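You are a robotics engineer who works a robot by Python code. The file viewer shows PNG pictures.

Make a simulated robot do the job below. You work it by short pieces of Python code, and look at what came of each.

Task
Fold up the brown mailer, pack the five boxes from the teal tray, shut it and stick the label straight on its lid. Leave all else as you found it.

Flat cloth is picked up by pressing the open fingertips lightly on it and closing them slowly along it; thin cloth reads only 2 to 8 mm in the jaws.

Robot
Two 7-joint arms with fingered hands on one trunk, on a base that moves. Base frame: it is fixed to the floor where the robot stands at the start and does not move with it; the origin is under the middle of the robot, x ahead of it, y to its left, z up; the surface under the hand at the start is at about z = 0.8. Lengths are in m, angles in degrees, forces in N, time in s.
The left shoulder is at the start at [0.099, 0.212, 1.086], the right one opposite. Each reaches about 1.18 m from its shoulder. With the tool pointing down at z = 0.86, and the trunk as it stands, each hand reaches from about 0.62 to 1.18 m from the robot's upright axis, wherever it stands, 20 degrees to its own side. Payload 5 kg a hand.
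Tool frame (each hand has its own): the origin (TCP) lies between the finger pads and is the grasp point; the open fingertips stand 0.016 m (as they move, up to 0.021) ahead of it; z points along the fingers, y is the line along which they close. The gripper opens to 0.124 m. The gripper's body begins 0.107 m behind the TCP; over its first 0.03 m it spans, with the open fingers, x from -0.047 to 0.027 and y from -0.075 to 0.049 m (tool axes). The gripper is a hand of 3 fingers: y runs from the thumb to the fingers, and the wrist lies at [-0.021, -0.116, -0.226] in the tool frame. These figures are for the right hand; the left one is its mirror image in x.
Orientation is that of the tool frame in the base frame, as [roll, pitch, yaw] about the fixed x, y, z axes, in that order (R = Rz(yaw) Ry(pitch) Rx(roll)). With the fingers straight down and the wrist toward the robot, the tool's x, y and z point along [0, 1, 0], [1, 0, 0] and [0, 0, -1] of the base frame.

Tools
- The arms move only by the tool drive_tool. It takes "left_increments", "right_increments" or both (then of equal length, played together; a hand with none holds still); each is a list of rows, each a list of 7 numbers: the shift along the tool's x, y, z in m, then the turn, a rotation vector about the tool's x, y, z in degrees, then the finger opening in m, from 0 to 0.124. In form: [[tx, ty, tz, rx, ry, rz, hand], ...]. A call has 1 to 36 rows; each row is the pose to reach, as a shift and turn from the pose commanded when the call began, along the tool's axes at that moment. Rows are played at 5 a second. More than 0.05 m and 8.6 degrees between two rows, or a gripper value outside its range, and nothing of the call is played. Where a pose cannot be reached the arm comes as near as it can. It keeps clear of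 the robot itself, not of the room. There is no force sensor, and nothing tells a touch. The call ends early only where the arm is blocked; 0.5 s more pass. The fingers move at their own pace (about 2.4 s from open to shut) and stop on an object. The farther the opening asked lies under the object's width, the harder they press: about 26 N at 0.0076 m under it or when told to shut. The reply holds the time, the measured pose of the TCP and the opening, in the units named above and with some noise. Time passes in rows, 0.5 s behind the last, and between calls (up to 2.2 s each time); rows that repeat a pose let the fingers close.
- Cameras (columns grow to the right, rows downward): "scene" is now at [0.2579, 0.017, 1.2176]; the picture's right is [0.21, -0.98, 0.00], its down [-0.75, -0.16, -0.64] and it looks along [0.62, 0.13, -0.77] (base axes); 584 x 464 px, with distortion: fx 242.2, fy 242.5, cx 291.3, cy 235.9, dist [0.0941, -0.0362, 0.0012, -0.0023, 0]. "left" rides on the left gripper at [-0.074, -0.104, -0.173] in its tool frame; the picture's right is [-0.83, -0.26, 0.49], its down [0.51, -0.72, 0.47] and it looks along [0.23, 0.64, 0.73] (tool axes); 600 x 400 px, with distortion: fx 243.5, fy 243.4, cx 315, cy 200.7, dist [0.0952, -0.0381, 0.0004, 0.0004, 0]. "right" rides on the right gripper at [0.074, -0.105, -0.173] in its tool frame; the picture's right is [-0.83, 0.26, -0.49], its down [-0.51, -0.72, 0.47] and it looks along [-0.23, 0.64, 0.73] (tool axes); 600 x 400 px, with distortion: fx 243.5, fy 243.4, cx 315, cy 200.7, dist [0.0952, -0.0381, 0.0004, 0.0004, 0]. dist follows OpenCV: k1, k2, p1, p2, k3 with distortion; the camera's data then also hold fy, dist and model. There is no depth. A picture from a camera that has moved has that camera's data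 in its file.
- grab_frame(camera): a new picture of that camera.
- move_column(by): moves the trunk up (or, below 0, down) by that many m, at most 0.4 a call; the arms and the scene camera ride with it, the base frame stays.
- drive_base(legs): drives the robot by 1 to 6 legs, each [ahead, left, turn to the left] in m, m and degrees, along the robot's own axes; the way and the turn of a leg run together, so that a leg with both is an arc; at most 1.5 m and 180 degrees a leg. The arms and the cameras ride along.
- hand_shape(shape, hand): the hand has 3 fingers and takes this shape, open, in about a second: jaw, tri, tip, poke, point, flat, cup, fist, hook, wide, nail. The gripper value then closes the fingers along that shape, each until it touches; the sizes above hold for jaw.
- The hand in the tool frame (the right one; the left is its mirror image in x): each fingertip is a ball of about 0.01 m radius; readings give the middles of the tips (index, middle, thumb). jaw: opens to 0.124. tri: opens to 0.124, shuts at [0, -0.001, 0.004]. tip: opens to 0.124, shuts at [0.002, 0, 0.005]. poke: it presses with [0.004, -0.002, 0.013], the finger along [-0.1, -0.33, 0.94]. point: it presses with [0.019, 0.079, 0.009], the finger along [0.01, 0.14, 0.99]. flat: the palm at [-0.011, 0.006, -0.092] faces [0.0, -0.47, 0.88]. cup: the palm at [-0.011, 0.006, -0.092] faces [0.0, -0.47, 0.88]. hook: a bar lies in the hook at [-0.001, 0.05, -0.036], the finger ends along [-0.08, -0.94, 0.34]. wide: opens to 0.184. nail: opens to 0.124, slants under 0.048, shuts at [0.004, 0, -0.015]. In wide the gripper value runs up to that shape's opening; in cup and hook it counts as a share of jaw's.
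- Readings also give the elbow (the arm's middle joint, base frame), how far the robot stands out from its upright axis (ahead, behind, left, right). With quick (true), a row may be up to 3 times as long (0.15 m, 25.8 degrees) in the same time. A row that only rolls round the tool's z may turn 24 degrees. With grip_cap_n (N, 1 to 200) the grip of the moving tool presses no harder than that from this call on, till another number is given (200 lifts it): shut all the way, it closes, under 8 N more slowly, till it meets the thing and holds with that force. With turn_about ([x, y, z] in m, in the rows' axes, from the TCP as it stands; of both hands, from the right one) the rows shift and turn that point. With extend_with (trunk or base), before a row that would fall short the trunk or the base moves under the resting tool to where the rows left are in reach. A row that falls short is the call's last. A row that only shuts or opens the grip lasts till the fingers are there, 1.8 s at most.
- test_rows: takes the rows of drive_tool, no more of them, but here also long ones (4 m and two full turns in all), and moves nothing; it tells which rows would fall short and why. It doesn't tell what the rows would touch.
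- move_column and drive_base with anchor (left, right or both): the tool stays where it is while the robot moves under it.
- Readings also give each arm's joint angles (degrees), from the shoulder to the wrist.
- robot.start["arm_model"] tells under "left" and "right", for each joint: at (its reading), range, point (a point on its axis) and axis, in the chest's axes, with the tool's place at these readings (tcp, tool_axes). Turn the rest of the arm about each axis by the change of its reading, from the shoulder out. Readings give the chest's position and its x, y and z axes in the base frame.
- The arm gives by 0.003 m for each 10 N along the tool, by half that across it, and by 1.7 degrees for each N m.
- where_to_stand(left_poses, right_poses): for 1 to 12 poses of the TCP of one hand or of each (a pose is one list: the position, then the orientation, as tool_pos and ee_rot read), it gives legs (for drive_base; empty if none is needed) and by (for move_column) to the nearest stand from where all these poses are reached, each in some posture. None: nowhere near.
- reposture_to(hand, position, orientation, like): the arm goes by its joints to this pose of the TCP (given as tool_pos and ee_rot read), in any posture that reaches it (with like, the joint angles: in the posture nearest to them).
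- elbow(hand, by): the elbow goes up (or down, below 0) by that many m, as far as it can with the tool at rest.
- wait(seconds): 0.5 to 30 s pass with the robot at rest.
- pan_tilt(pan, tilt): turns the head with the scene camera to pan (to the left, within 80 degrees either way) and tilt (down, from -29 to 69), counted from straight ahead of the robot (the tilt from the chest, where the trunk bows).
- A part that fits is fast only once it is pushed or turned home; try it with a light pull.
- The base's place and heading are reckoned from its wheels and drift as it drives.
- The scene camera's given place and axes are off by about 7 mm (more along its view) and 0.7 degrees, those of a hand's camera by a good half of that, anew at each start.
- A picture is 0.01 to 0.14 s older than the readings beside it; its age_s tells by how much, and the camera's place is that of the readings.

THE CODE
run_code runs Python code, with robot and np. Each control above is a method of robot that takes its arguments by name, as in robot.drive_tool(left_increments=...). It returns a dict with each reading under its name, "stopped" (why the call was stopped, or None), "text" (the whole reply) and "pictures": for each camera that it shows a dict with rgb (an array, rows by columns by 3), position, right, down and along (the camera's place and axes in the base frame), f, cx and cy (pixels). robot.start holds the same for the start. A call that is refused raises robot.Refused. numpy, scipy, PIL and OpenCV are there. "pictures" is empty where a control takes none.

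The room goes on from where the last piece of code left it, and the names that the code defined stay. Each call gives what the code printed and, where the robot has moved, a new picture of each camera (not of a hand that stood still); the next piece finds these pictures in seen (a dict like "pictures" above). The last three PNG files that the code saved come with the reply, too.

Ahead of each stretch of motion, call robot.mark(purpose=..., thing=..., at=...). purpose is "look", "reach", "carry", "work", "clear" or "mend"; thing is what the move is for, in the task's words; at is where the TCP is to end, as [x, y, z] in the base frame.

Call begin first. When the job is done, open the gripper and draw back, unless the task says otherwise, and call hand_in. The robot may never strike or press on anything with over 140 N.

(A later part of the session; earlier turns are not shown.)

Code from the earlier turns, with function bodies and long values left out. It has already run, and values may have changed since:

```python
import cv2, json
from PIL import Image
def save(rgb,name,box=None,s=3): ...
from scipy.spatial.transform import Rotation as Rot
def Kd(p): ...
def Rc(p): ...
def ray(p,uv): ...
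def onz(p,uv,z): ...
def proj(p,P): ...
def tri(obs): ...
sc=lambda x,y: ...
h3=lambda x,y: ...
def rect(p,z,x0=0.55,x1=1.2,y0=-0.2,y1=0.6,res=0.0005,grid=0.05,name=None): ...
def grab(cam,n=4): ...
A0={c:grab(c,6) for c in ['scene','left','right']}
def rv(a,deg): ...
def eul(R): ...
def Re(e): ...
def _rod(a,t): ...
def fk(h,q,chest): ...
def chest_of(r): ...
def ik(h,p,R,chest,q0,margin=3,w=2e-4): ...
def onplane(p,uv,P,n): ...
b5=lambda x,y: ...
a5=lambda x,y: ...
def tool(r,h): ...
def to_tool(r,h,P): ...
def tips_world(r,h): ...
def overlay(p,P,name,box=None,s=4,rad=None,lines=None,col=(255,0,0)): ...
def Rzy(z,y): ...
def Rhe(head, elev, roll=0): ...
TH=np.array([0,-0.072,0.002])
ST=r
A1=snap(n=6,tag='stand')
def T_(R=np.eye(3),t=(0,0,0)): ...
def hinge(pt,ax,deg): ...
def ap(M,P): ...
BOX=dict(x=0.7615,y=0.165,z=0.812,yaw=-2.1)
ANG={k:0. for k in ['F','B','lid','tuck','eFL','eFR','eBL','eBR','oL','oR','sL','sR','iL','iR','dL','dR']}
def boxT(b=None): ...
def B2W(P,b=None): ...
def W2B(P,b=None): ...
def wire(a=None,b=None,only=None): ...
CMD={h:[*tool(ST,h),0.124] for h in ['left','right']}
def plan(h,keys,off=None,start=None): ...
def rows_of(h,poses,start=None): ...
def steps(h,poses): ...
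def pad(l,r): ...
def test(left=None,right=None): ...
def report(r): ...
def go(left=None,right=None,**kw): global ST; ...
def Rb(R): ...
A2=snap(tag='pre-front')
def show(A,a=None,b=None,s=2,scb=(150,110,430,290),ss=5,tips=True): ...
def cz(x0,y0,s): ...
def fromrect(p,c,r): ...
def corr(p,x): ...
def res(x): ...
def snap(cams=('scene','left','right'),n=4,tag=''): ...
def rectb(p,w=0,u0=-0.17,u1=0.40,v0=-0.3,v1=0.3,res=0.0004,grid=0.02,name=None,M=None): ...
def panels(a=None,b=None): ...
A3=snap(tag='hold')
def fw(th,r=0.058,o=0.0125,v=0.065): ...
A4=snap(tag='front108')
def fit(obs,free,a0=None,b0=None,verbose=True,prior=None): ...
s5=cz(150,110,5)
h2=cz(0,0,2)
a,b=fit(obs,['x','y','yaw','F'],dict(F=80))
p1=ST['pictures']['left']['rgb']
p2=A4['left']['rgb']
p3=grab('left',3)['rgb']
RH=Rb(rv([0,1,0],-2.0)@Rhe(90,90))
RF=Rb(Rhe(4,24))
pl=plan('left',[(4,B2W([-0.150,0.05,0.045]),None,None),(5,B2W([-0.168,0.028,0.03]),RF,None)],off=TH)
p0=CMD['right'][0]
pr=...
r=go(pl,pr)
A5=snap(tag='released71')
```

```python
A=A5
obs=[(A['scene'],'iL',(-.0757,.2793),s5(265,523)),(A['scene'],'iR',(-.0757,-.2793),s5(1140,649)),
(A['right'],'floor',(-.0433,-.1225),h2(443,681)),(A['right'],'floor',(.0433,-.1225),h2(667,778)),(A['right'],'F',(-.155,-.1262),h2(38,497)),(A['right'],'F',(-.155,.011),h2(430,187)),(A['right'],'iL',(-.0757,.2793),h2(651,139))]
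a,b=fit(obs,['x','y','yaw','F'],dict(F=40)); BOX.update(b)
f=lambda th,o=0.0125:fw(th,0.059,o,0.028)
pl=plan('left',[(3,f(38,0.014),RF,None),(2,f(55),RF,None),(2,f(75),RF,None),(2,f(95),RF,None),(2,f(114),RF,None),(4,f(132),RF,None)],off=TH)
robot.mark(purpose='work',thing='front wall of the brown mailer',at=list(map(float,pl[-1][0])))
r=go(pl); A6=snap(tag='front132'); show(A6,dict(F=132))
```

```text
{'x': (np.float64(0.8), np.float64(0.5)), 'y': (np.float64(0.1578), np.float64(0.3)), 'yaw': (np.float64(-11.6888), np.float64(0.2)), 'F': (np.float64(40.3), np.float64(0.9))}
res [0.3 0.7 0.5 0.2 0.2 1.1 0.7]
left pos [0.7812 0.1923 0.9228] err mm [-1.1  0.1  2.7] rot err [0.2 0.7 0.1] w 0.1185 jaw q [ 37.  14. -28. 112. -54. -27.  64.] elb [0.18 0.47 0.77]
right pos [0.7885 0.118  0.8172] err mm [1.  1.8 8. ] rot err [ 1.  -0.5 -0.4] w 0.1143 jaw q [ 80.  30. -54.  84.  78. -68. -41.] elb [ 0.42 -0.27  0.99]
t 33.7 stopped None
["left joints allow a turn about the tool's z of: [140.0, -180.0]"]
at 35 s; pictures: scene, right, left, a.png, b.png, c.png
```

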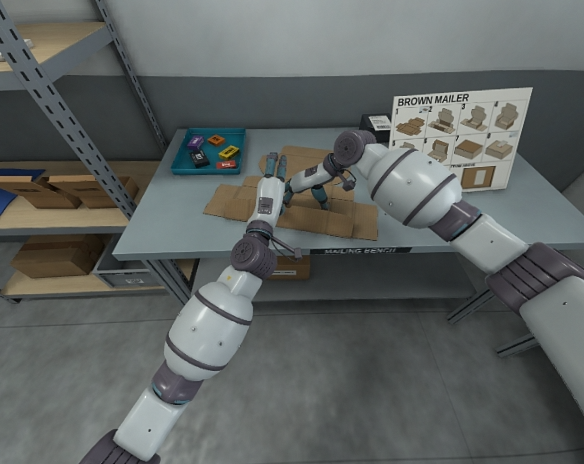

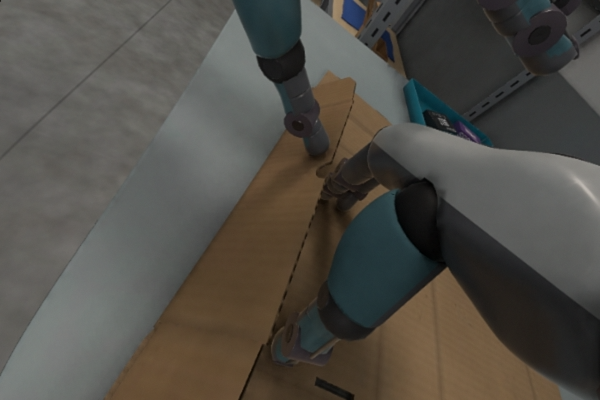

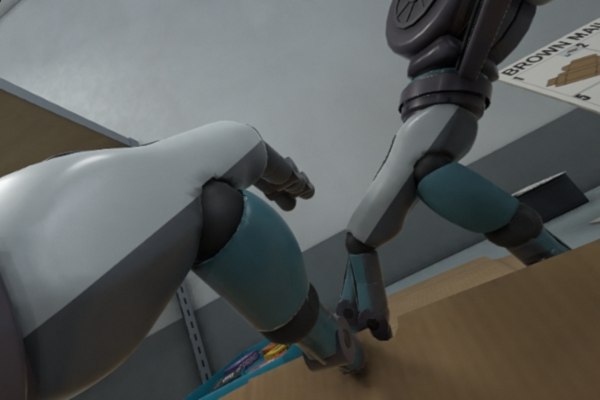

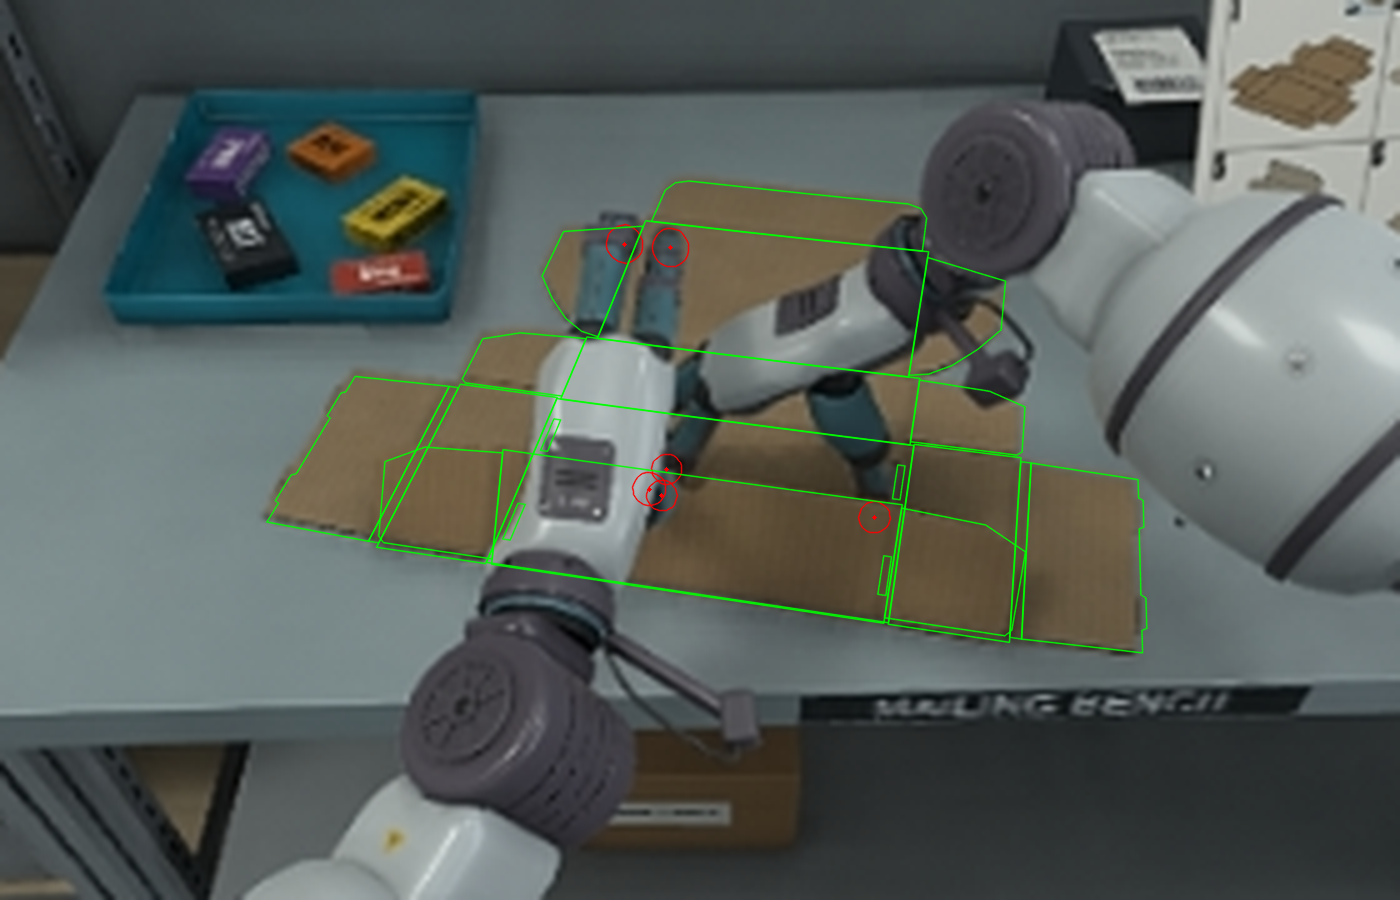

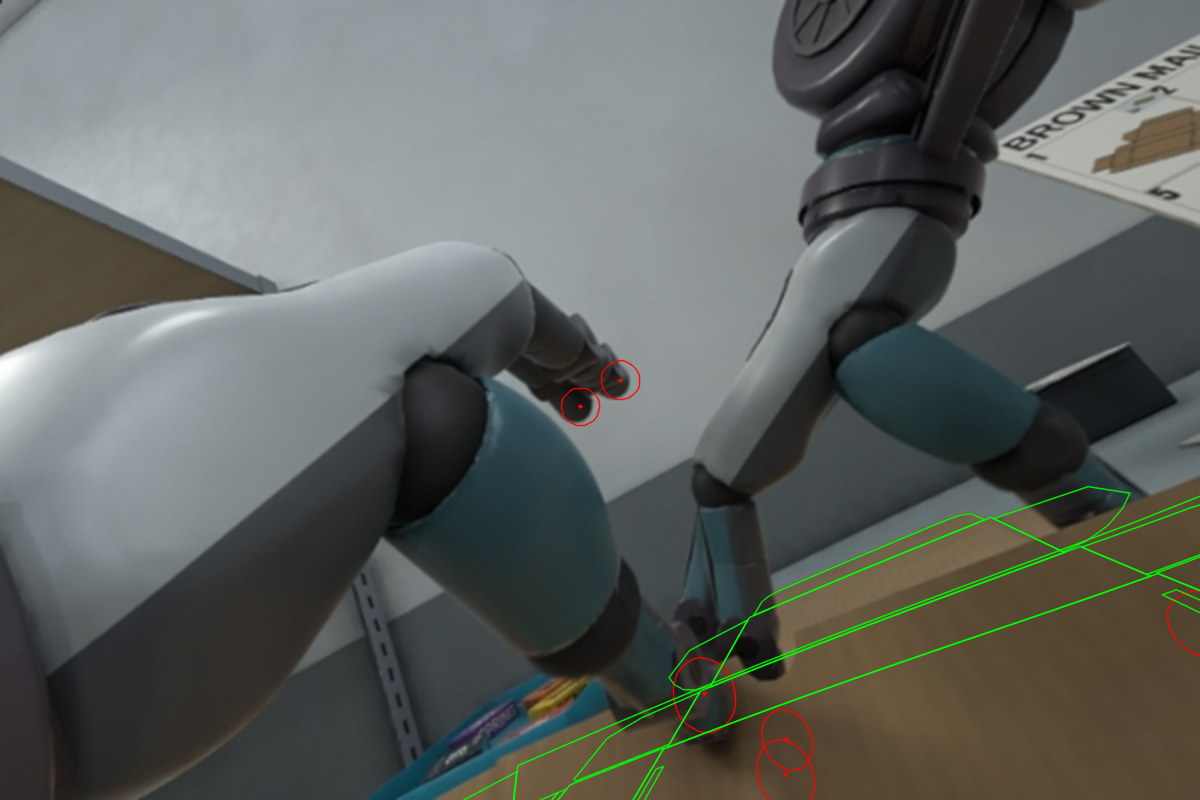

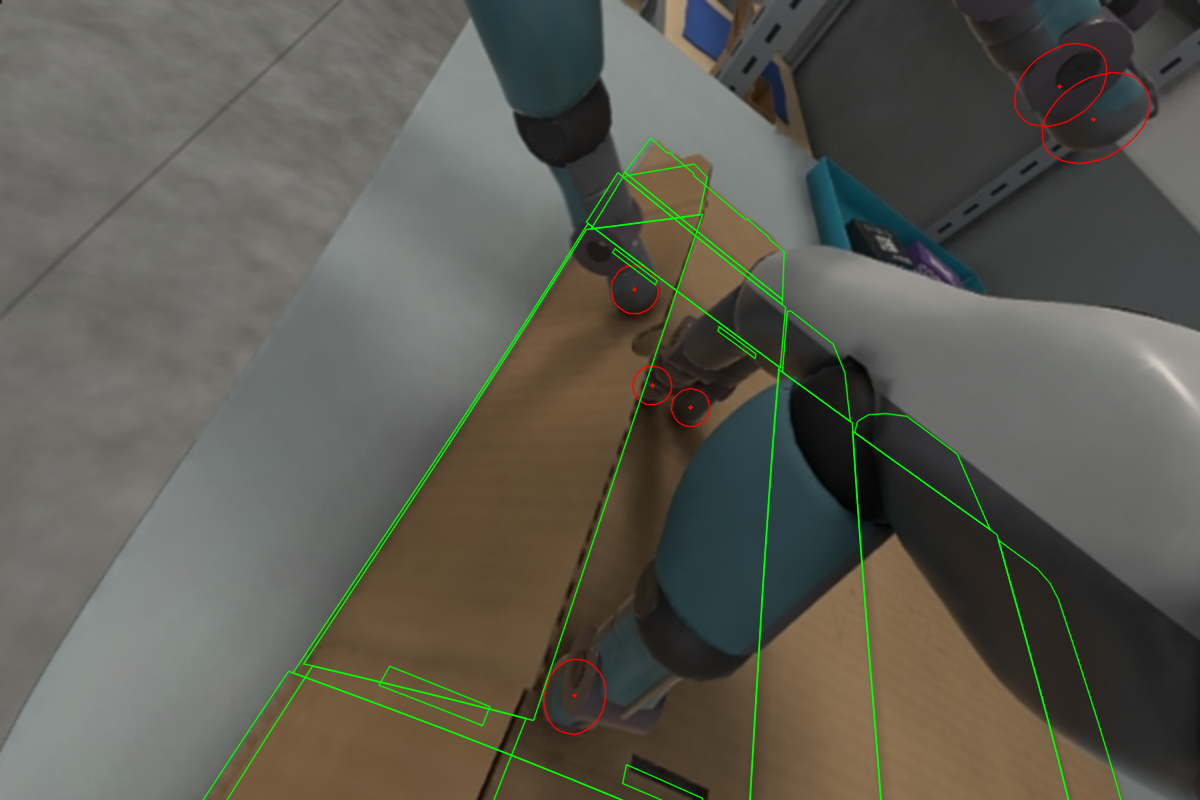

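```python
def profile(A,cam,h,x=0.0,name=None,y0=-0.2,y1=0.12,z0=-0.3,z1=0.04,res=0.0004):
    p,R=tool(A['st'],h)
    # u=-z (up), v=y
    M=T_(np.stack([-R[:,2],R[:,1],R[:,0]],1),p)
    return rectb(A[cam],w=x,u0=-z1,u1=-z0,v0=y0,v1=y1,res=res,M=M,name=name)
i1=profile(A5,'left','right',0.004); i2=profile(A2,'left','right',0.004)
Image.fromarray(np.hstack([i1,i2])).save('a.png')
```

```text
at 35 s; pictures: a.png
```

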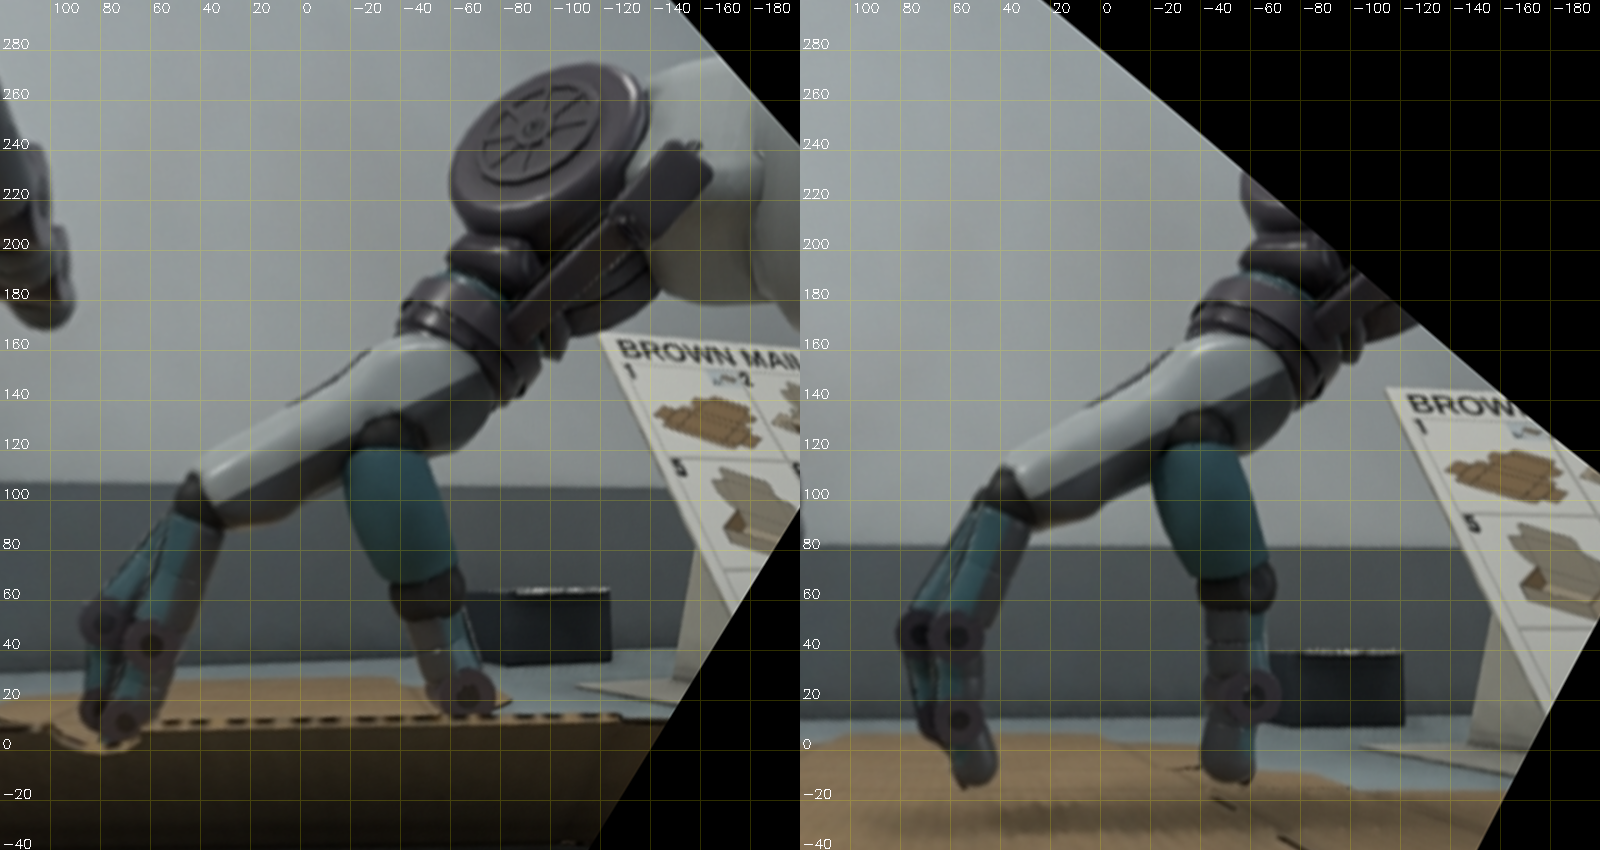

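```python
def _caps(pts,rs,step=0.008):
    o=[]
    for (a,b),(ra,rb) in zip(zip(pts[:-1],pts[1:]),zip(rs[:-1],rs[1:])):
        a=np.array(a,float);b=np.array(b,float);n=max(2,int(np.linalg.norm(b-a)/step)+1)
        for t in np.linspace(0,1,n): o.append([*(a+t*(b-a)),ra+t*(rb-ra)])
    return o
def thumb_off(w): return np.array([0,-(0.0105+w/2*0.992),0.004-0.002*max(0,(w-0.08)/0.044)])
def hand_spheres(h,w):
    I=lambda a,b,c:[np.interp(w,[0,0.08,0.124],[a[i],b[i],c[i]]) for i in range(2)]
    Y=lambda x,yz:(x,yz[0],-yz[1]); parts={}
    parts['index']=_caps([Y(.008,(.038,.098)),Y(.008,I((.042,.044),(.056,.046),(.058,.044))),Y(.008,I((.023,.012),(.055,.013),(.069,.013))),Y(.008,I((.010,-.005),(.05,-.005),(.071,-.004)))],[.012,.0125,.0105,.01])
    parts['middle']=_caps([Y(-.018,(.04,.10)),Y(-.017,I((.052,.046),(.072,.047),(.076,.052))),Y(-.016,I((.027,.012),(.063,.013),(.079,.016))),Y(-.016,I((.010,-.005),(.05,-.005),(.072,-.005)))],[.012,.0125,.0105,.01])
    parts['thumb']=_caps([Y(.008,(-.035,.122)),Y(.006,I((-.040,.09),(-.046,.09),(-.042,.09))),Y(.004,I((-.040,.06),(-.053,.062),(-.050,.062))),Y(.002,I((-.025,.02),(-.057,.022),(-.065,.023))),tuple(thumb_off(w))],[.018,.021,.016,.0135,.0105])
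    parts['palm']=_caps([(.007,.03,-.104),(.002,-.05,-.143)],[.015,.024])+_caps([(-.028,.03,-.104),(-.025,-.05,-.143)],[.015,.024])+_caps([(-.021,-.066,-.162),(-.021,-.116,-.226)],[.033,.045])
    parts['cam']=_caps([(0,-.075,-.168),(.074,-.108,-.183)],[.01,.012])+[[.077,-.111,-.183,.022]]
    out={}
    for k,v in parts.items():
        v=np.array(v)
        if h=='left': v[:,0]*=-1
        out[k]=v
    return out
def world_spheres(h,pose,q=None,chest=None):
    p,R,w=pose; o={k:np.c_[v[:,:3]@R.T+p,v[:,3]] for k,v in hand_spheres(h,w).items()}
    if q is not None:
        _,_,J=fk(h,q,chest); 
        # J6 axis
        q2=np.array(q,float); q2[5]+=1; ax=Rot.from_matrix(fk(h,q2,chest)[1]@fk(h,q,chest)[1].T).as_rotvec(); ax/=np.linalg.norm(ax)
        d=J[5]-J[4]; 
        o['wrist']=np.array(_caps([J[5]-0.035*ax,J[5]+0.035*ax],[.045,.045],0.015))
        o['fore']=np.array(_caps([J[5]-0.2*d,J[5]-0.45*d,J[5]-0.75*d,J[4],J[3]],[.05,.07,.072,.055,.06],0.025))
    return o
def poly_dist(C,M,P):
    L=(C-M[:3,3])@M[:3,:3]; xy=L[:,:2]; dz=L[:,2]+0.0014; A=P[:,:2]; B=np.roll(A,-1,0); E=B-A
    t=np.clip(((xy[:,None]-A)*E).sum(-1)/(E*E).sum(-1),0,1); de=np.linalg.norm(xy[:,None]-(A+t[...,None]*E),axis=-1).min(1)
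    cr=((A[:,1]>xy[:,None,1])!=(B[:,1]>xy[:,None,1]))&(xy[:,None,0]<A[:,0]+E[:,0]*(xy[:,None,1]-A[:,1])/np.where(E[:,1]==0,1e-9,E[:,1]))
    de[cr.sum(1)%2==1]=0
    return np.hypot(de,dz)-0.0014
def box_dist(C,c,half,yaw=0):
    L=np.abs((C-np.array(c))@rv([0,0,1],yaw+1e-9))-np.array(half); return np.linalg.norm(np.maximum(L,0),axis=1)+np.minimum(L.max(1),0)
OBST={}
def clear(h,poses,angs=None,other=None,b=None,every=1,thr=0.012,skip=(),q0=None,chest=None,quiet=False):
    ch=chest or chest_of(ST); q=np.array(ST[h+'_joint angles'] if q0 is None else q0); oh='left' if h=='right' else 'right'; qo=np.array(ST[oh+'_joint angles'])
    best={}
    for i in list(range(0,len(poses)-1,every))+[len(poses)-1]:
        ps=poses[i]; q,e,ea=ik(h,ps[0],ps[1],ch,q)
        if e>0.002 or ea>1: print('  ik short',i,round(e,3),round(ea,1),np.round(q))
        Sp=world_spheres(h,ps,q,ch)
        op=CMD[oh] if other is None else other[min(i,len(other)-1)]
        if other is not None: qo,_,_=ik(oh,op[0],op[1],ch,qo)
        So=world_spheres(oh,op,qo,ch)
        a=angs(i) if callable(angs) else angs; Pn=panels(a,b)
        for k,v in Sp.items():
            C,r=v[:,:3],v[:,3]; D={}
            for n,(M,P) in Pn.items():
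                if not n.startswith('slot') and n not in skip: D[n]=(poly_dist(C,M,P)-r).min()
            for n,fn in OBST.items(): D[n]=(fn(C)-r).min()
            for n,u in So.items(): D['other '+n]=(np.linalg.norm(C[:,None]-u[:,:3],axis=-1)-r[:,None]-u[:,3]).min()-0.015
            for n,d in D.items():
                if d<thr: best.setdefault((k,n),[]).append((i,d))
    for (k,n),L in sorted(best.items()):
        i,d=min(L,key=lambda t:t[1]); print('  %s-%s: min %.1f mm at row %d (rows %d..%d)'%(k,n,d*1e3+(15 if n.startswith('other') else 0),i,L[0][0],L[-1][0]))
    print('  end q',np.round(q),'elbow',fk(h,q,ch)[2][3].round(2)); return q
# obstacles with calibrated cameras
print('table edge',[onz(A5['scene'],s5(*uv),0.8) for uv in [(5,712),(800,692),(1300,682)]],'back',onz(A5['scene'],s5(600,92),0.8),onz(A5['scene'],s5(135,95),0.8))
c10=cz(385,80,10)
print('card TL',tri([(A2['scene'],c10(92,160)),(A0['right'],h3(1388,157)),(A2['left'],h2(930,59)),(A5['left'],h2(941,203))]))
print('card BR',onz(A2['scene'],c10(1215,1082),0.803),'BL',onz(A1['scene'],cz(350,75,8)(277,985),0.803),'foot',onz(A1['scene'],cz(350,75,8)(140,724),0.802))
print('tray',[onz(A5['scene'],s5(*uv),0.8) for uv in [(117,322),(445,322)]],[onz(A5['scene'],s5(*uv),0.832) for uv in [(105,295),(449,294),(478,91),(191,91)]])
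```

```text
table edge [array([0.634 , 0.5589, 0.8   ]), array([0.643, 0.104, 0.8  ]), array([ 0.6489, -0.1874,  0.8   ])] back [1.3498 0.2575 0.8   ] [1.3354 0.6847 0.8   ]
card TL (array([ 1.0017, -0.1475,  1.0652]), array([0.0019, 0.0007, 0.0009, 0.0021]))
card BR [ 0.8959 -0.5817  0.803 ] BL [ 0.855  -0.1627  0.803 ] foot [ 1.0463 -0.1418  0.802 ]
tray [array([0.9967, 0.6043, 0.8   ]), array([0.9994, 0.3594, 0.8   ])] [array([0.9851, 0.597 , 0.832 ]), array([0.9896, 0.3495, 0.832 ]), array([1.288 , 0.3604, 0.832 ]), array([1.2819, 0.6098, 0.832 ])]
at 35 s; pictures: none, as the robot has not moved
```

```python
cardBL,cardBR,cardTL=np.array([0.855,-0.1627,0.803]),np.array([0.8959,-0.5817,0.803]),np.array([1.0017,-0.1475,1.0652])
e1=(cardBR-cardBL)/np.linalg.norm(cardBR-cardBL); e2=cardTL-cardBL; hc=np.linalg.norm(e2); e2/=hc
MC=T_(np.stack([e1,e2,np.cross(e1,e2)],1),cardBL); PC=np.array([[0,0,0],[.421,0,0],[.421,hc,0],[0,hc,0]])
OBST=dict(table=lambda C:box_dist(C,(0.995,-0.03,0.78),(0.353,0.715,0.02),0.9),card=lambda C:poly_dist(C,MC,PC),
 cardfoot=lambda C:box_dist(C,(0.97,-0.36,0.802),(0.1,0.21,0.003),5.5),
 tray=lambda C:box_dist(C,(1.137,0.479,0.816),(0.15,0.125,0.016),-1),wall=lambda C:1.35-C[:,0],rack=lambda C:box_dist(C,(1.12,1.3,1),(0.25,0.53,1)))
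RE0=Rb(Rhe(-42,32))
pl=plan('left',[(3,f(104),None,None),(3,B2W([-0.112,0.05,0.058]),Rb(Rhe(-4,25)),None),(7,B2W([-0.118,0.18,0.04]),RE0,None)],off=TH)
clear('left',pl,lambda i:dict(F=max(92,130-12*(i+1))),every=2); print(steps('left',pl))
```

```text
thumb-F: min -9.8 mm at row 2 (rows 0..2)
  thumb-other index: min 25.9 mm at row 0 (rows 0..0)
  end q [ 47.  50. -31. 101. -29.  26.  83.] elbow [0.21 0.73 0.94]
(np.float64(0.021294546029764553), np.float64(7.1621997596207665))
at 35 s; pictures: none, as the robot has not moved
```

```python
test(pl)
robot.mark(purpose='reach',thing='front left ear of the brown mailer',at=list(map(float,pl[-1][0])))
r=go(pl); A7=snap(tag='front rest'); show(A7,dict(F=92))
```

```text
left 13 rows, max step [0.021 7.162]
every row is in reach
left fingertips at the last pose, as now bent (base frame): [[0.759, 0.29, 0.963], [0.78, 0.304, 0.963], [0.721, 0.355, 0.846]]
left pos [0.7427 0.3289 0.9054] err mm [0.2 0.3 0.6] rot err [-0.2 -0.1 -0. ] w 0.1238 jaw q [ 48.  50. -32. 100. -28.  26.  82.] elb [0.21 0.73 0.94]
right pos [0.787  0.1195 0.8181] err mm [-0.5  3.3  8.9] rot err [ 1.  -0.4 -0.2] w 0.1129 jaw q [ 80.  30. -54.  84.  79. -68. -41.] elb [ 0.43 -0.27  0.98]
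t 40.0 stopped None
["left joints allow a turn about the tool's z of: [250.0, -200.0]"]
at 41 s; pictures: scene, left, a.png, b.png, c.png
```

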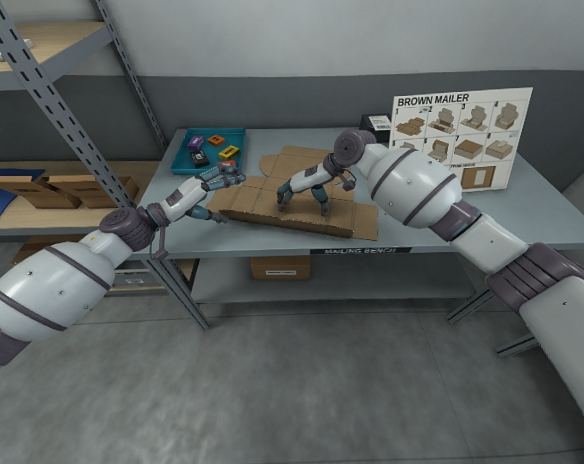

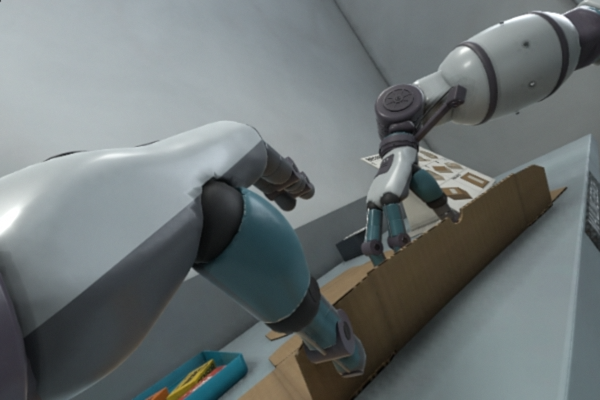

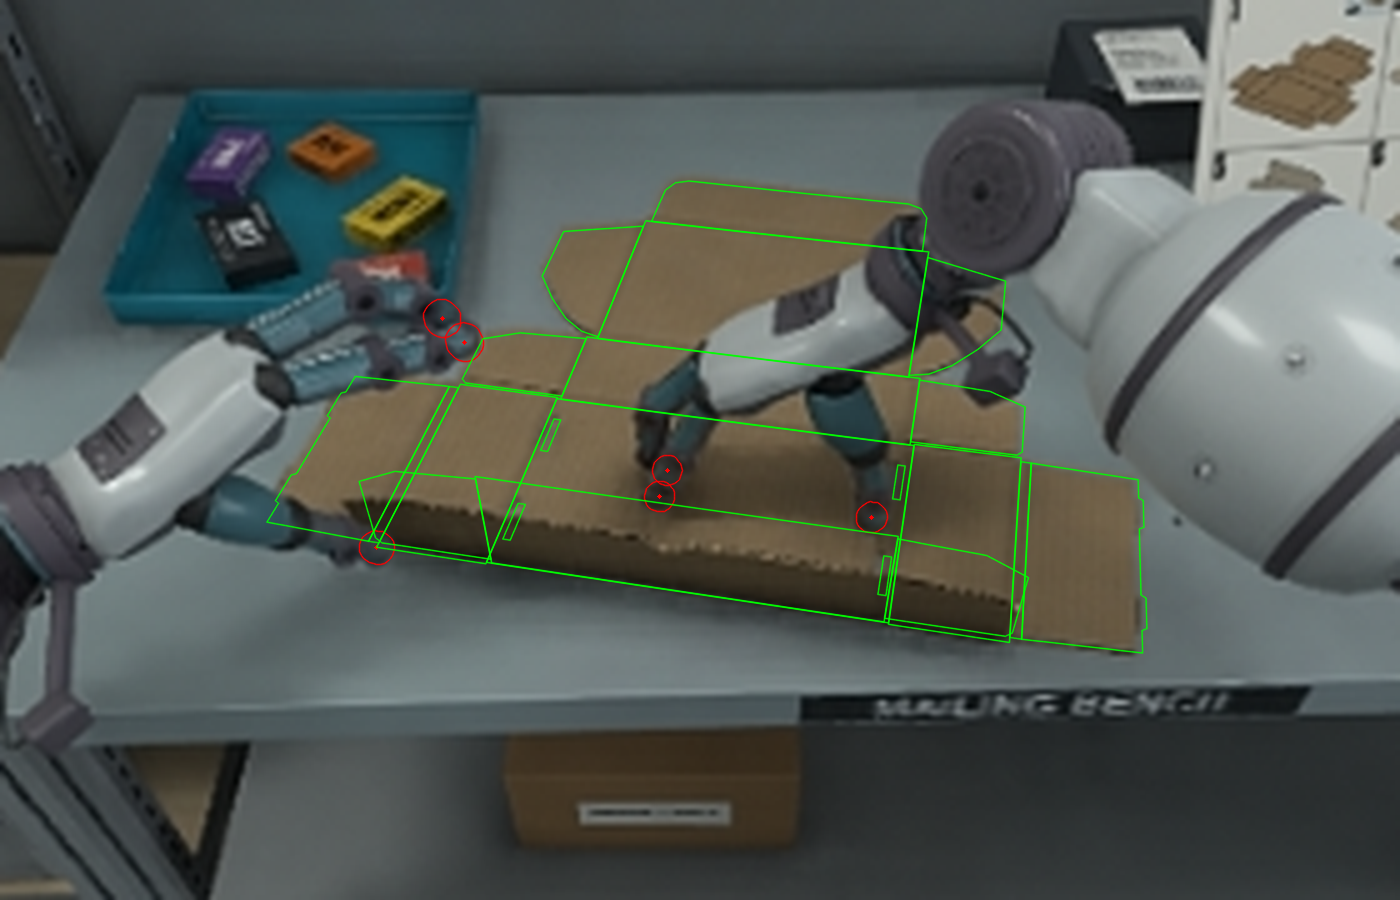

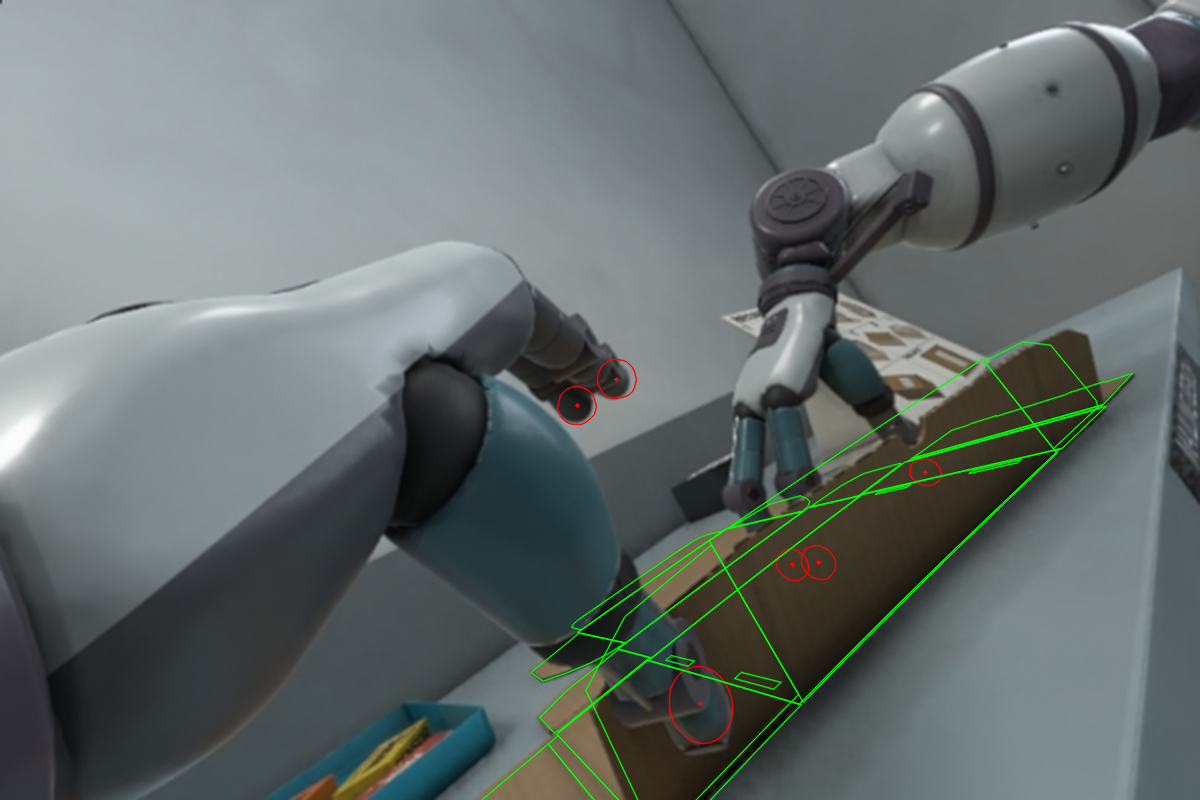

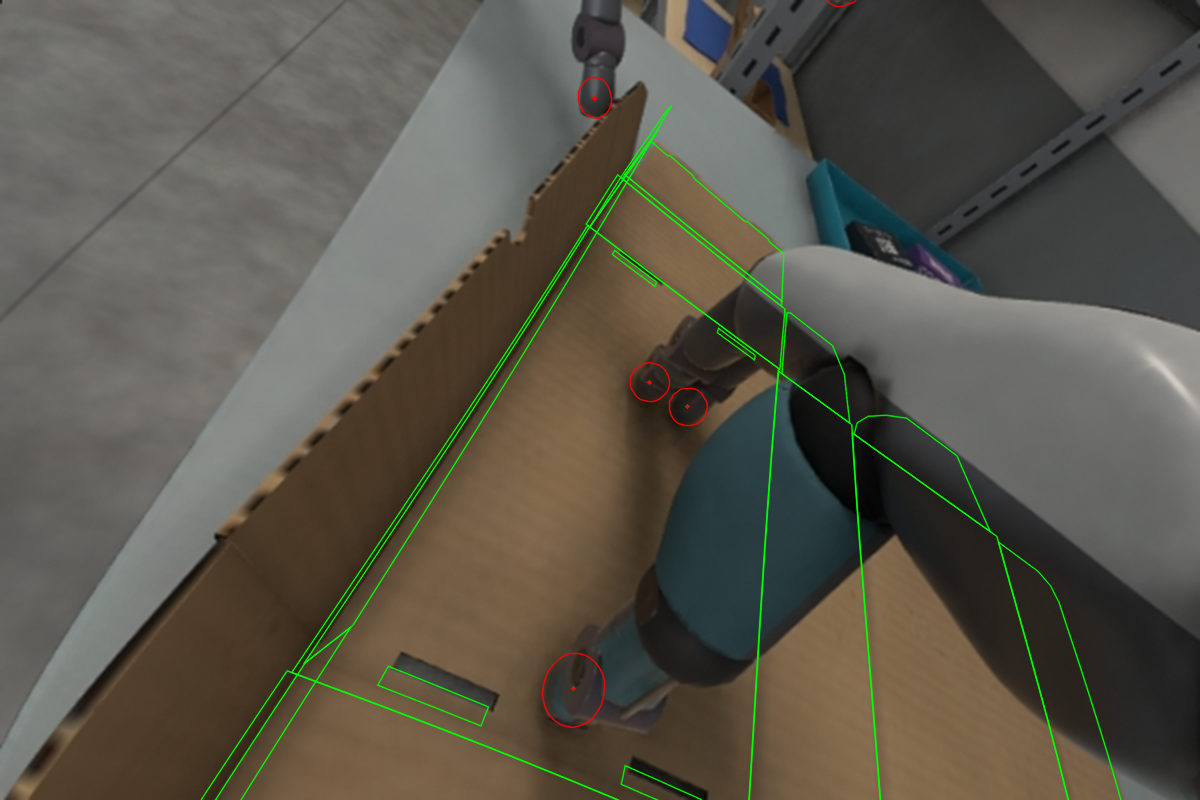

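```python
A=A7
obs=[(A['scene'],'iL',(.0757,.2793),s5(352,377)),(A['scene'],'iR',(-.0757,-.2793),s5(1141,650)),(A['scene'],'iR',(.0757,-.2793),s5(1140,479)),(A['scene'],'dL',(.286,.181),s5(562,231)),
(A['left'],'iR',(-.0757,-.2793),h2(1132,374)),(A['left'],'eFR',(-.137,-.2025,-.003),h2(1090,335)),(A['left'],'F',(-.155,-.1262,-.003),h2(992,366)),(A['left'],'F',(-.155,-.011,-.003),h2(921,418)),(A['right'],'F',(-.155,-.1262),h2(222,540))]
a,b=fit(obs,['x','y','yaw','F'],dict(F=73)); BOX.update(b); ANG['F']=a['F']
RH=Rb(rv([0,1,0],-2.0)@Rhe(90,90)); p0=CMD['right'][0]
pr=plan('right',[(3,p0+[0.002,0,0.014],None,None),(3,B2W([0.026,-0.045,0.021]),RH,None),(4,B2W([0.026,-0.045,0.007]),RH,None)])
f=lambda th,o=0.0125:fw(th,0.059,o,0.06); RF=Rb(Rhe(-25,30))
pl=plan('left',[(3,B2W([-0.128,0.14,0.046]),None,None),(5,f(70,0.02),RF,None),(2,f(74,0.014),None,None),(2,f(92),None,None),(2,f(112),None,None),(2,f(132),None,None),(2,f(150),None,None),(3,f(163),None,None)],off=TH)
th=lambda i:dict(F=float(np.interp(i,[9,11,13,15,17,20],[73,92,112,132,150,163])))
clear('left',pl,th,other=pr,every=2); clear('right',[pr[-1]],dict(F=163),other=[pl[-1]]); test(pl,pr)
```

```text
{'x': (np.float64(0.8019), np.float64(1.5)), 'y': (np.float64(0.1613), np.float64(0.8)), 'yaw': (np.float64(-12.2988), np.float64(0.3)), 'F': (np.float64(71.6), np.float64(1.1))}
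res [ 1.   1.6  1.4  0.5  0.5  1.  20.8  1.7  0.5]
  thumb-F: min -0.6 mm at row 18 (rows 8..20)
  end q [ 53.  36. -40. 101. -34.  -1.  77.] elbow [0.26 0.63 0.88]
  index-floor: min -7.3 mm at row 0 (rows 0..0)
  index-table: min -4.6 mm at row 0 (rows 0..0)
  middle-floor: min -7.4 mm at row 0 (rows 0..0)
  middle-table: min -4.7 mm at row 0 (rows 0..0)
  thumb-floor: min -5.5 mm at row 0 (rows 0..0)
  thumb-oR: min 1.7 mm at row 0 (rows 0..0)
  thumb-table: min -2.8 mm at row 0 (rows 0..0)
  end q [ 82.  28. -54.  78.  79. -69. -44.] elbow [ 0.44 -0.25  0.99]
left 21 rows, max step [0.018 4.895]
right 21 rows, max step [0.013 0.456]
every row is in reach
left fingertips at the last pose, as now bent (base frame): [[0.839, 0.174, 0.953], [0.855, 0.194, 0.954], [0.786, 0.226, 0.831]]
right fingertips at the last pose, as now bent (base frame): [[0.824, 0.184, 0.806], [0.847, 0.179, 0.805], [0.802, 0.047, 0.808]]
at 43 s; pictures: scene
```

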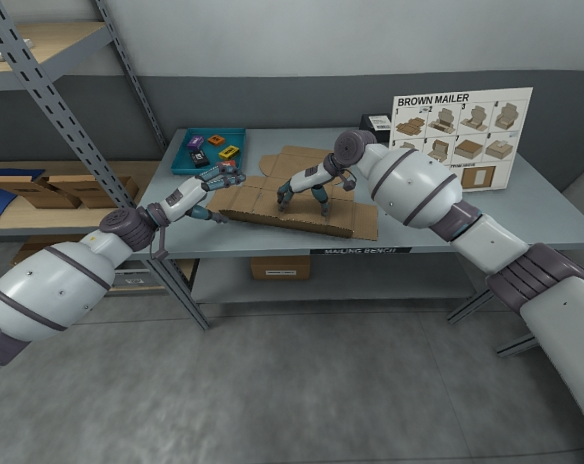

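```python
obs.pop(6)
a,b=fit(obs,['x','y','yaw','F'],dict(F=73)); BOX.update(b); ANG['F']=a['F']
RH=Rb(rv([0,1,0],-2.0)@Rhe(90,90)); p0=CMD['right'][0]
pr=plan('right',[(3,p0+[0.002,0,0.014],None,None),(3,B2W([0.026,-0.043,0.021]),RH,None),(4,B2W([0.026,-0.043,0.007]),RH,None)])
RF=Rb(Rhe(-22,31))
pl=plan('left',[(3,B2W([-0.128,0.14,0.046]),None,None),(5,f(70,0.02),RF,None),(2,f(74,0.014),None,None),(2,f(92),None,None),(2,f(112),None,None),(2,f(132),None,None),(2,f(150),None,None),(3,f(163),None,None)],off=TH)
robot.mark(purpose='work',thing='front wall of the brown mailer',at=list(map(float,pl[-1][0])))
r=go(pl,pr); A8=snap(tag='front163'); show(A8,dict(F=160))
```

```text
{'x': (np.float64(0.8018), np.float64(1.5)), 'y': (np.float64(0.1614), np.float64(0.8)), 'yaw': (np.float64(-12.2861), np.float64(0.3)), 'F': (np.float64(71.6), np.float64(1.1))}
res [1.  1.6 1.4 0.5 0.5 0.9 1.8 0.2]
left pos [0.8093 0.2084 0.9004] err mm [-6.1  2.1  7.2] rot err [0.8 1.6 0.4] w 0.1193 jaw q [ 56.  39. -45. 104. -29. -10.  75.] elb [0.28 0.65 0.9 ]
right pos [0.8171 0.1154 0.8161] err mm [-0.9  1.6  6.4] rot err [ 0.9 -0.7 -0.3] w 0.1241 jaw q [ 82.  28. -53.  78.  79. -69. -44.] elb [ 0.44 -0.25  0.99]
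t 47.8 stopped None
["left joints allow a turn about the tool's z of: [260.0, -190.0]", "right joints allow a turn about the tool's z of: [130.0, -130.0]"]
at 48 s; pictures: scene, right, left, a.png, b.png, c.png
```

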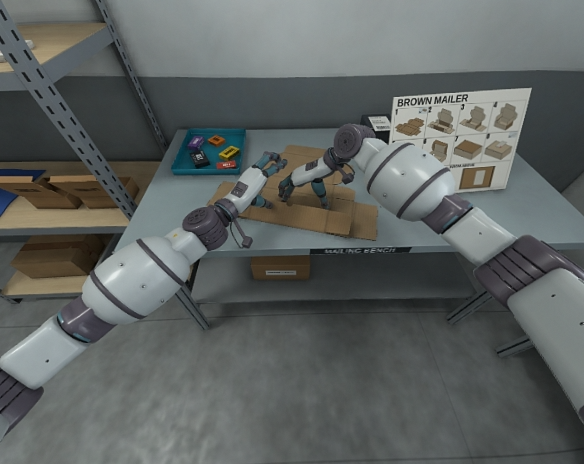

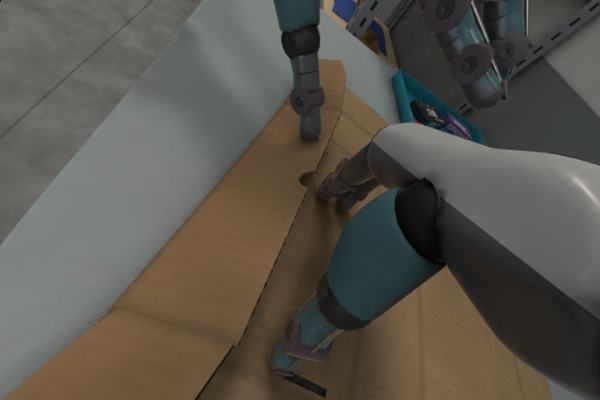

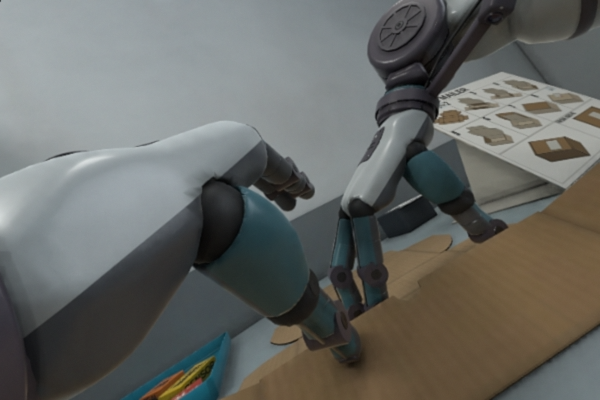

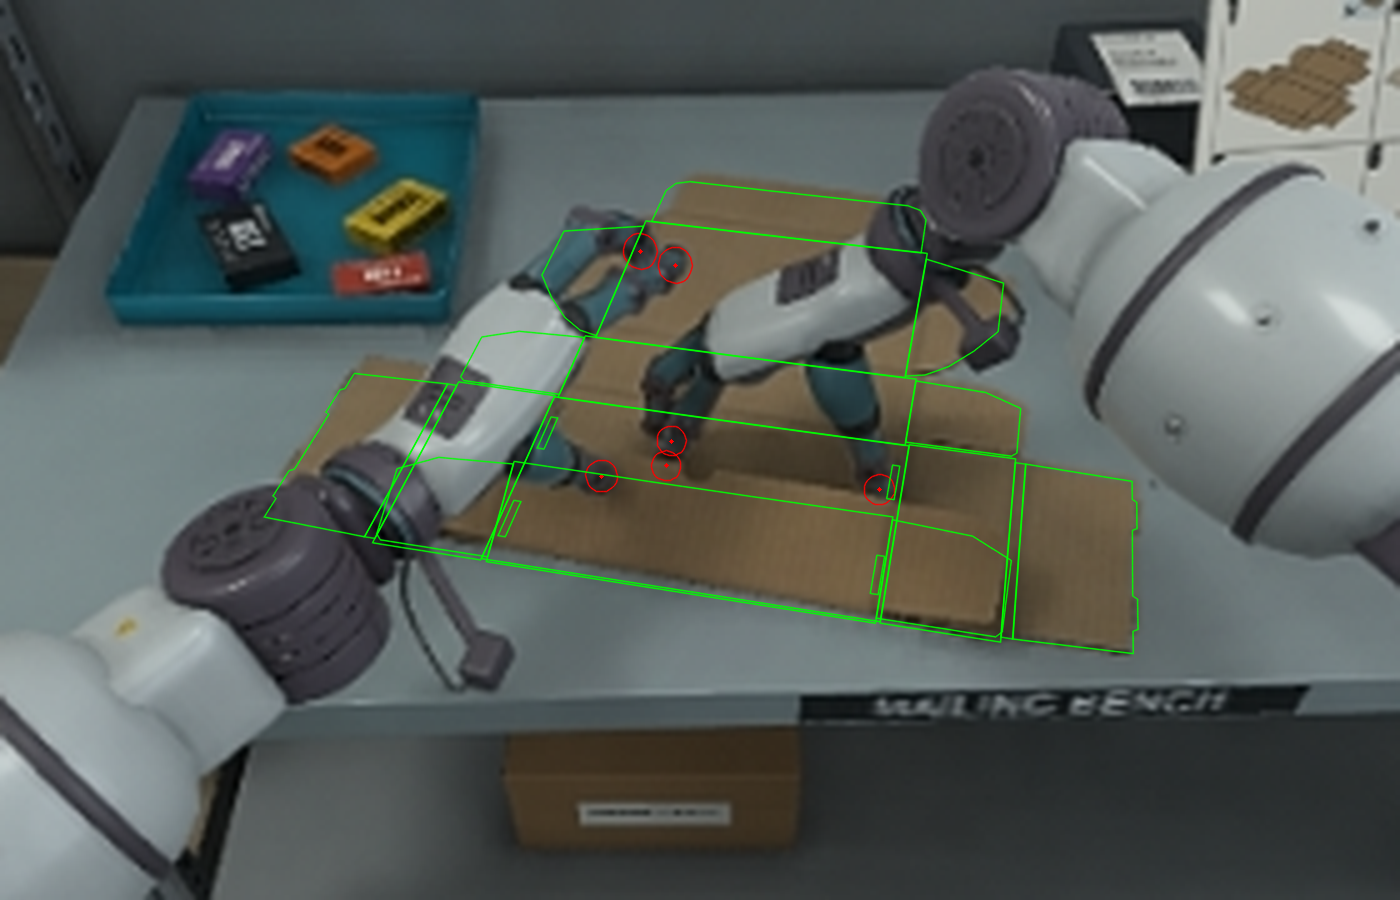

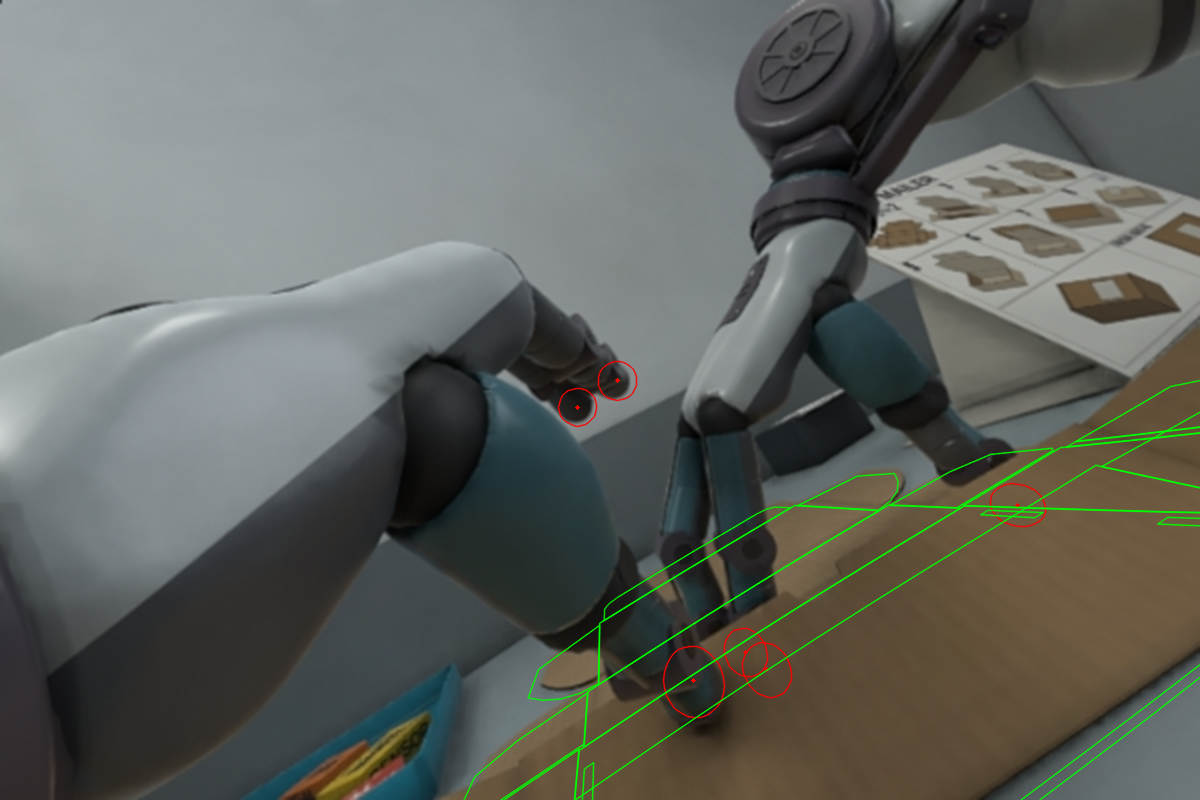

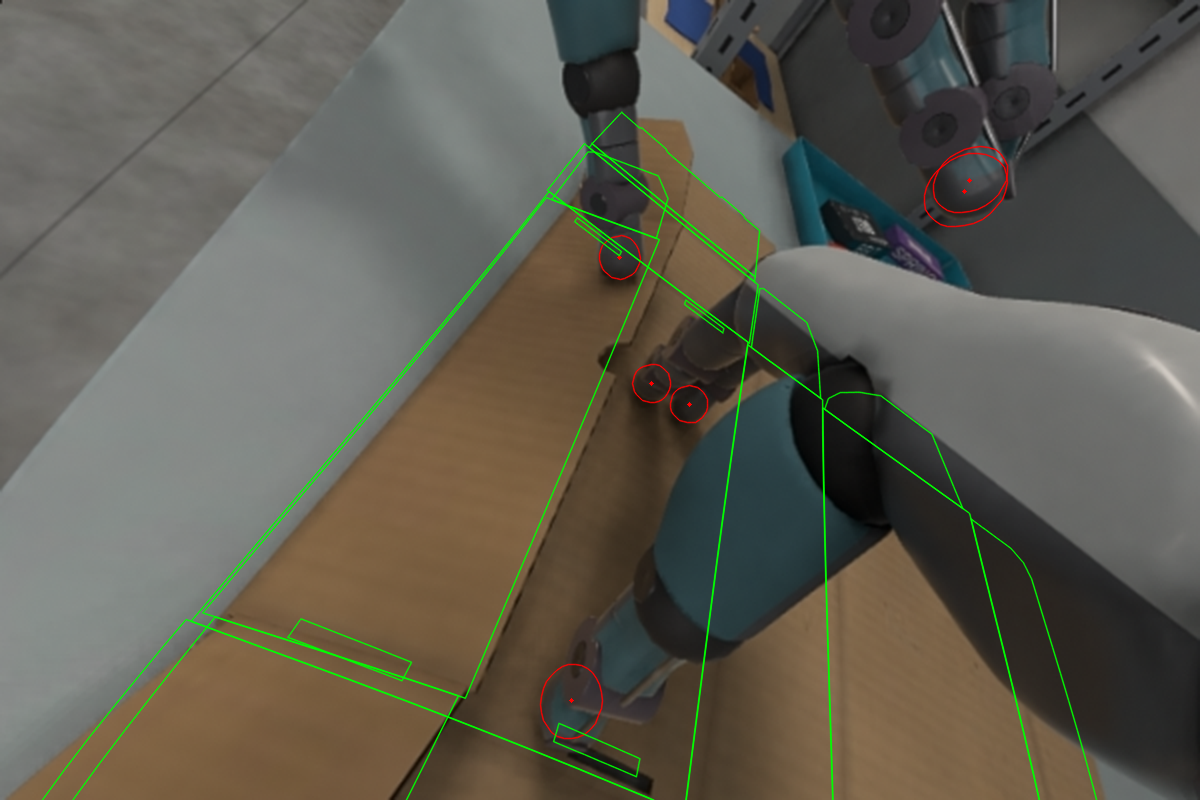

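```python
A=A8
obs=[(A['scene'],'iL',(.0757,.2793),s5(365,356)),(A['scene'],'iR',(-.0757,-.2793),s5(1131,654)),(A['scene'],'iR',(.0757,-.2793),s5(1138,482)),
(A['right'],'floor',(.0433,-.1225),h2(611,771)),(A['right'],'F',(-.155,-.1262,-.003),h2(471,693)),(A['right'],'F',(-.0818,-.1262,-.003),h2(228,615)),(A['right'],'eFL',(-.137,.2025,-.003),h2(682,121)),(A['right'],'F',(-.155,.011,-.003),h2(632,343)),
(A['left'],'F',(-.155,-.011,-.003),h2(838,562)),(A['left'],'F',(-.155,.011,-.003),h2(785,591))]
a,b=fit(obs,['x','y','yaw','F'],dict(F=150)); show(A8,a,b); print(ST['left_fingertips'],W2B(tips_world(ST,'left'),b))
```

```text
{'x': (np.float64(0.8119), np.float64(0.6)), 'y': (np.float64(0.1573), np.float64(0.4)), 'yaw': (np.float64(-14.2376), np.float64(0.2)), 'F': (np.float64(145.2), np.float64(0.8))}
res [ 1.   0.6  0.3  1.3  1.6  1.2 23.1  1.   1.6  2.7]
[[-0.0098, 0.0715, 0.0044], [0.0163, 0.0714, 0.0054], [0.0002, -0.0655, 0.0043]] [[ 0.0216  0.0255  0.1555]
 [ 0.0311  0.0499  0.1547]
 [-0.0451  0.0596  0.0403]]
at 48 s; pictures: a.png, b.png, c.png
```

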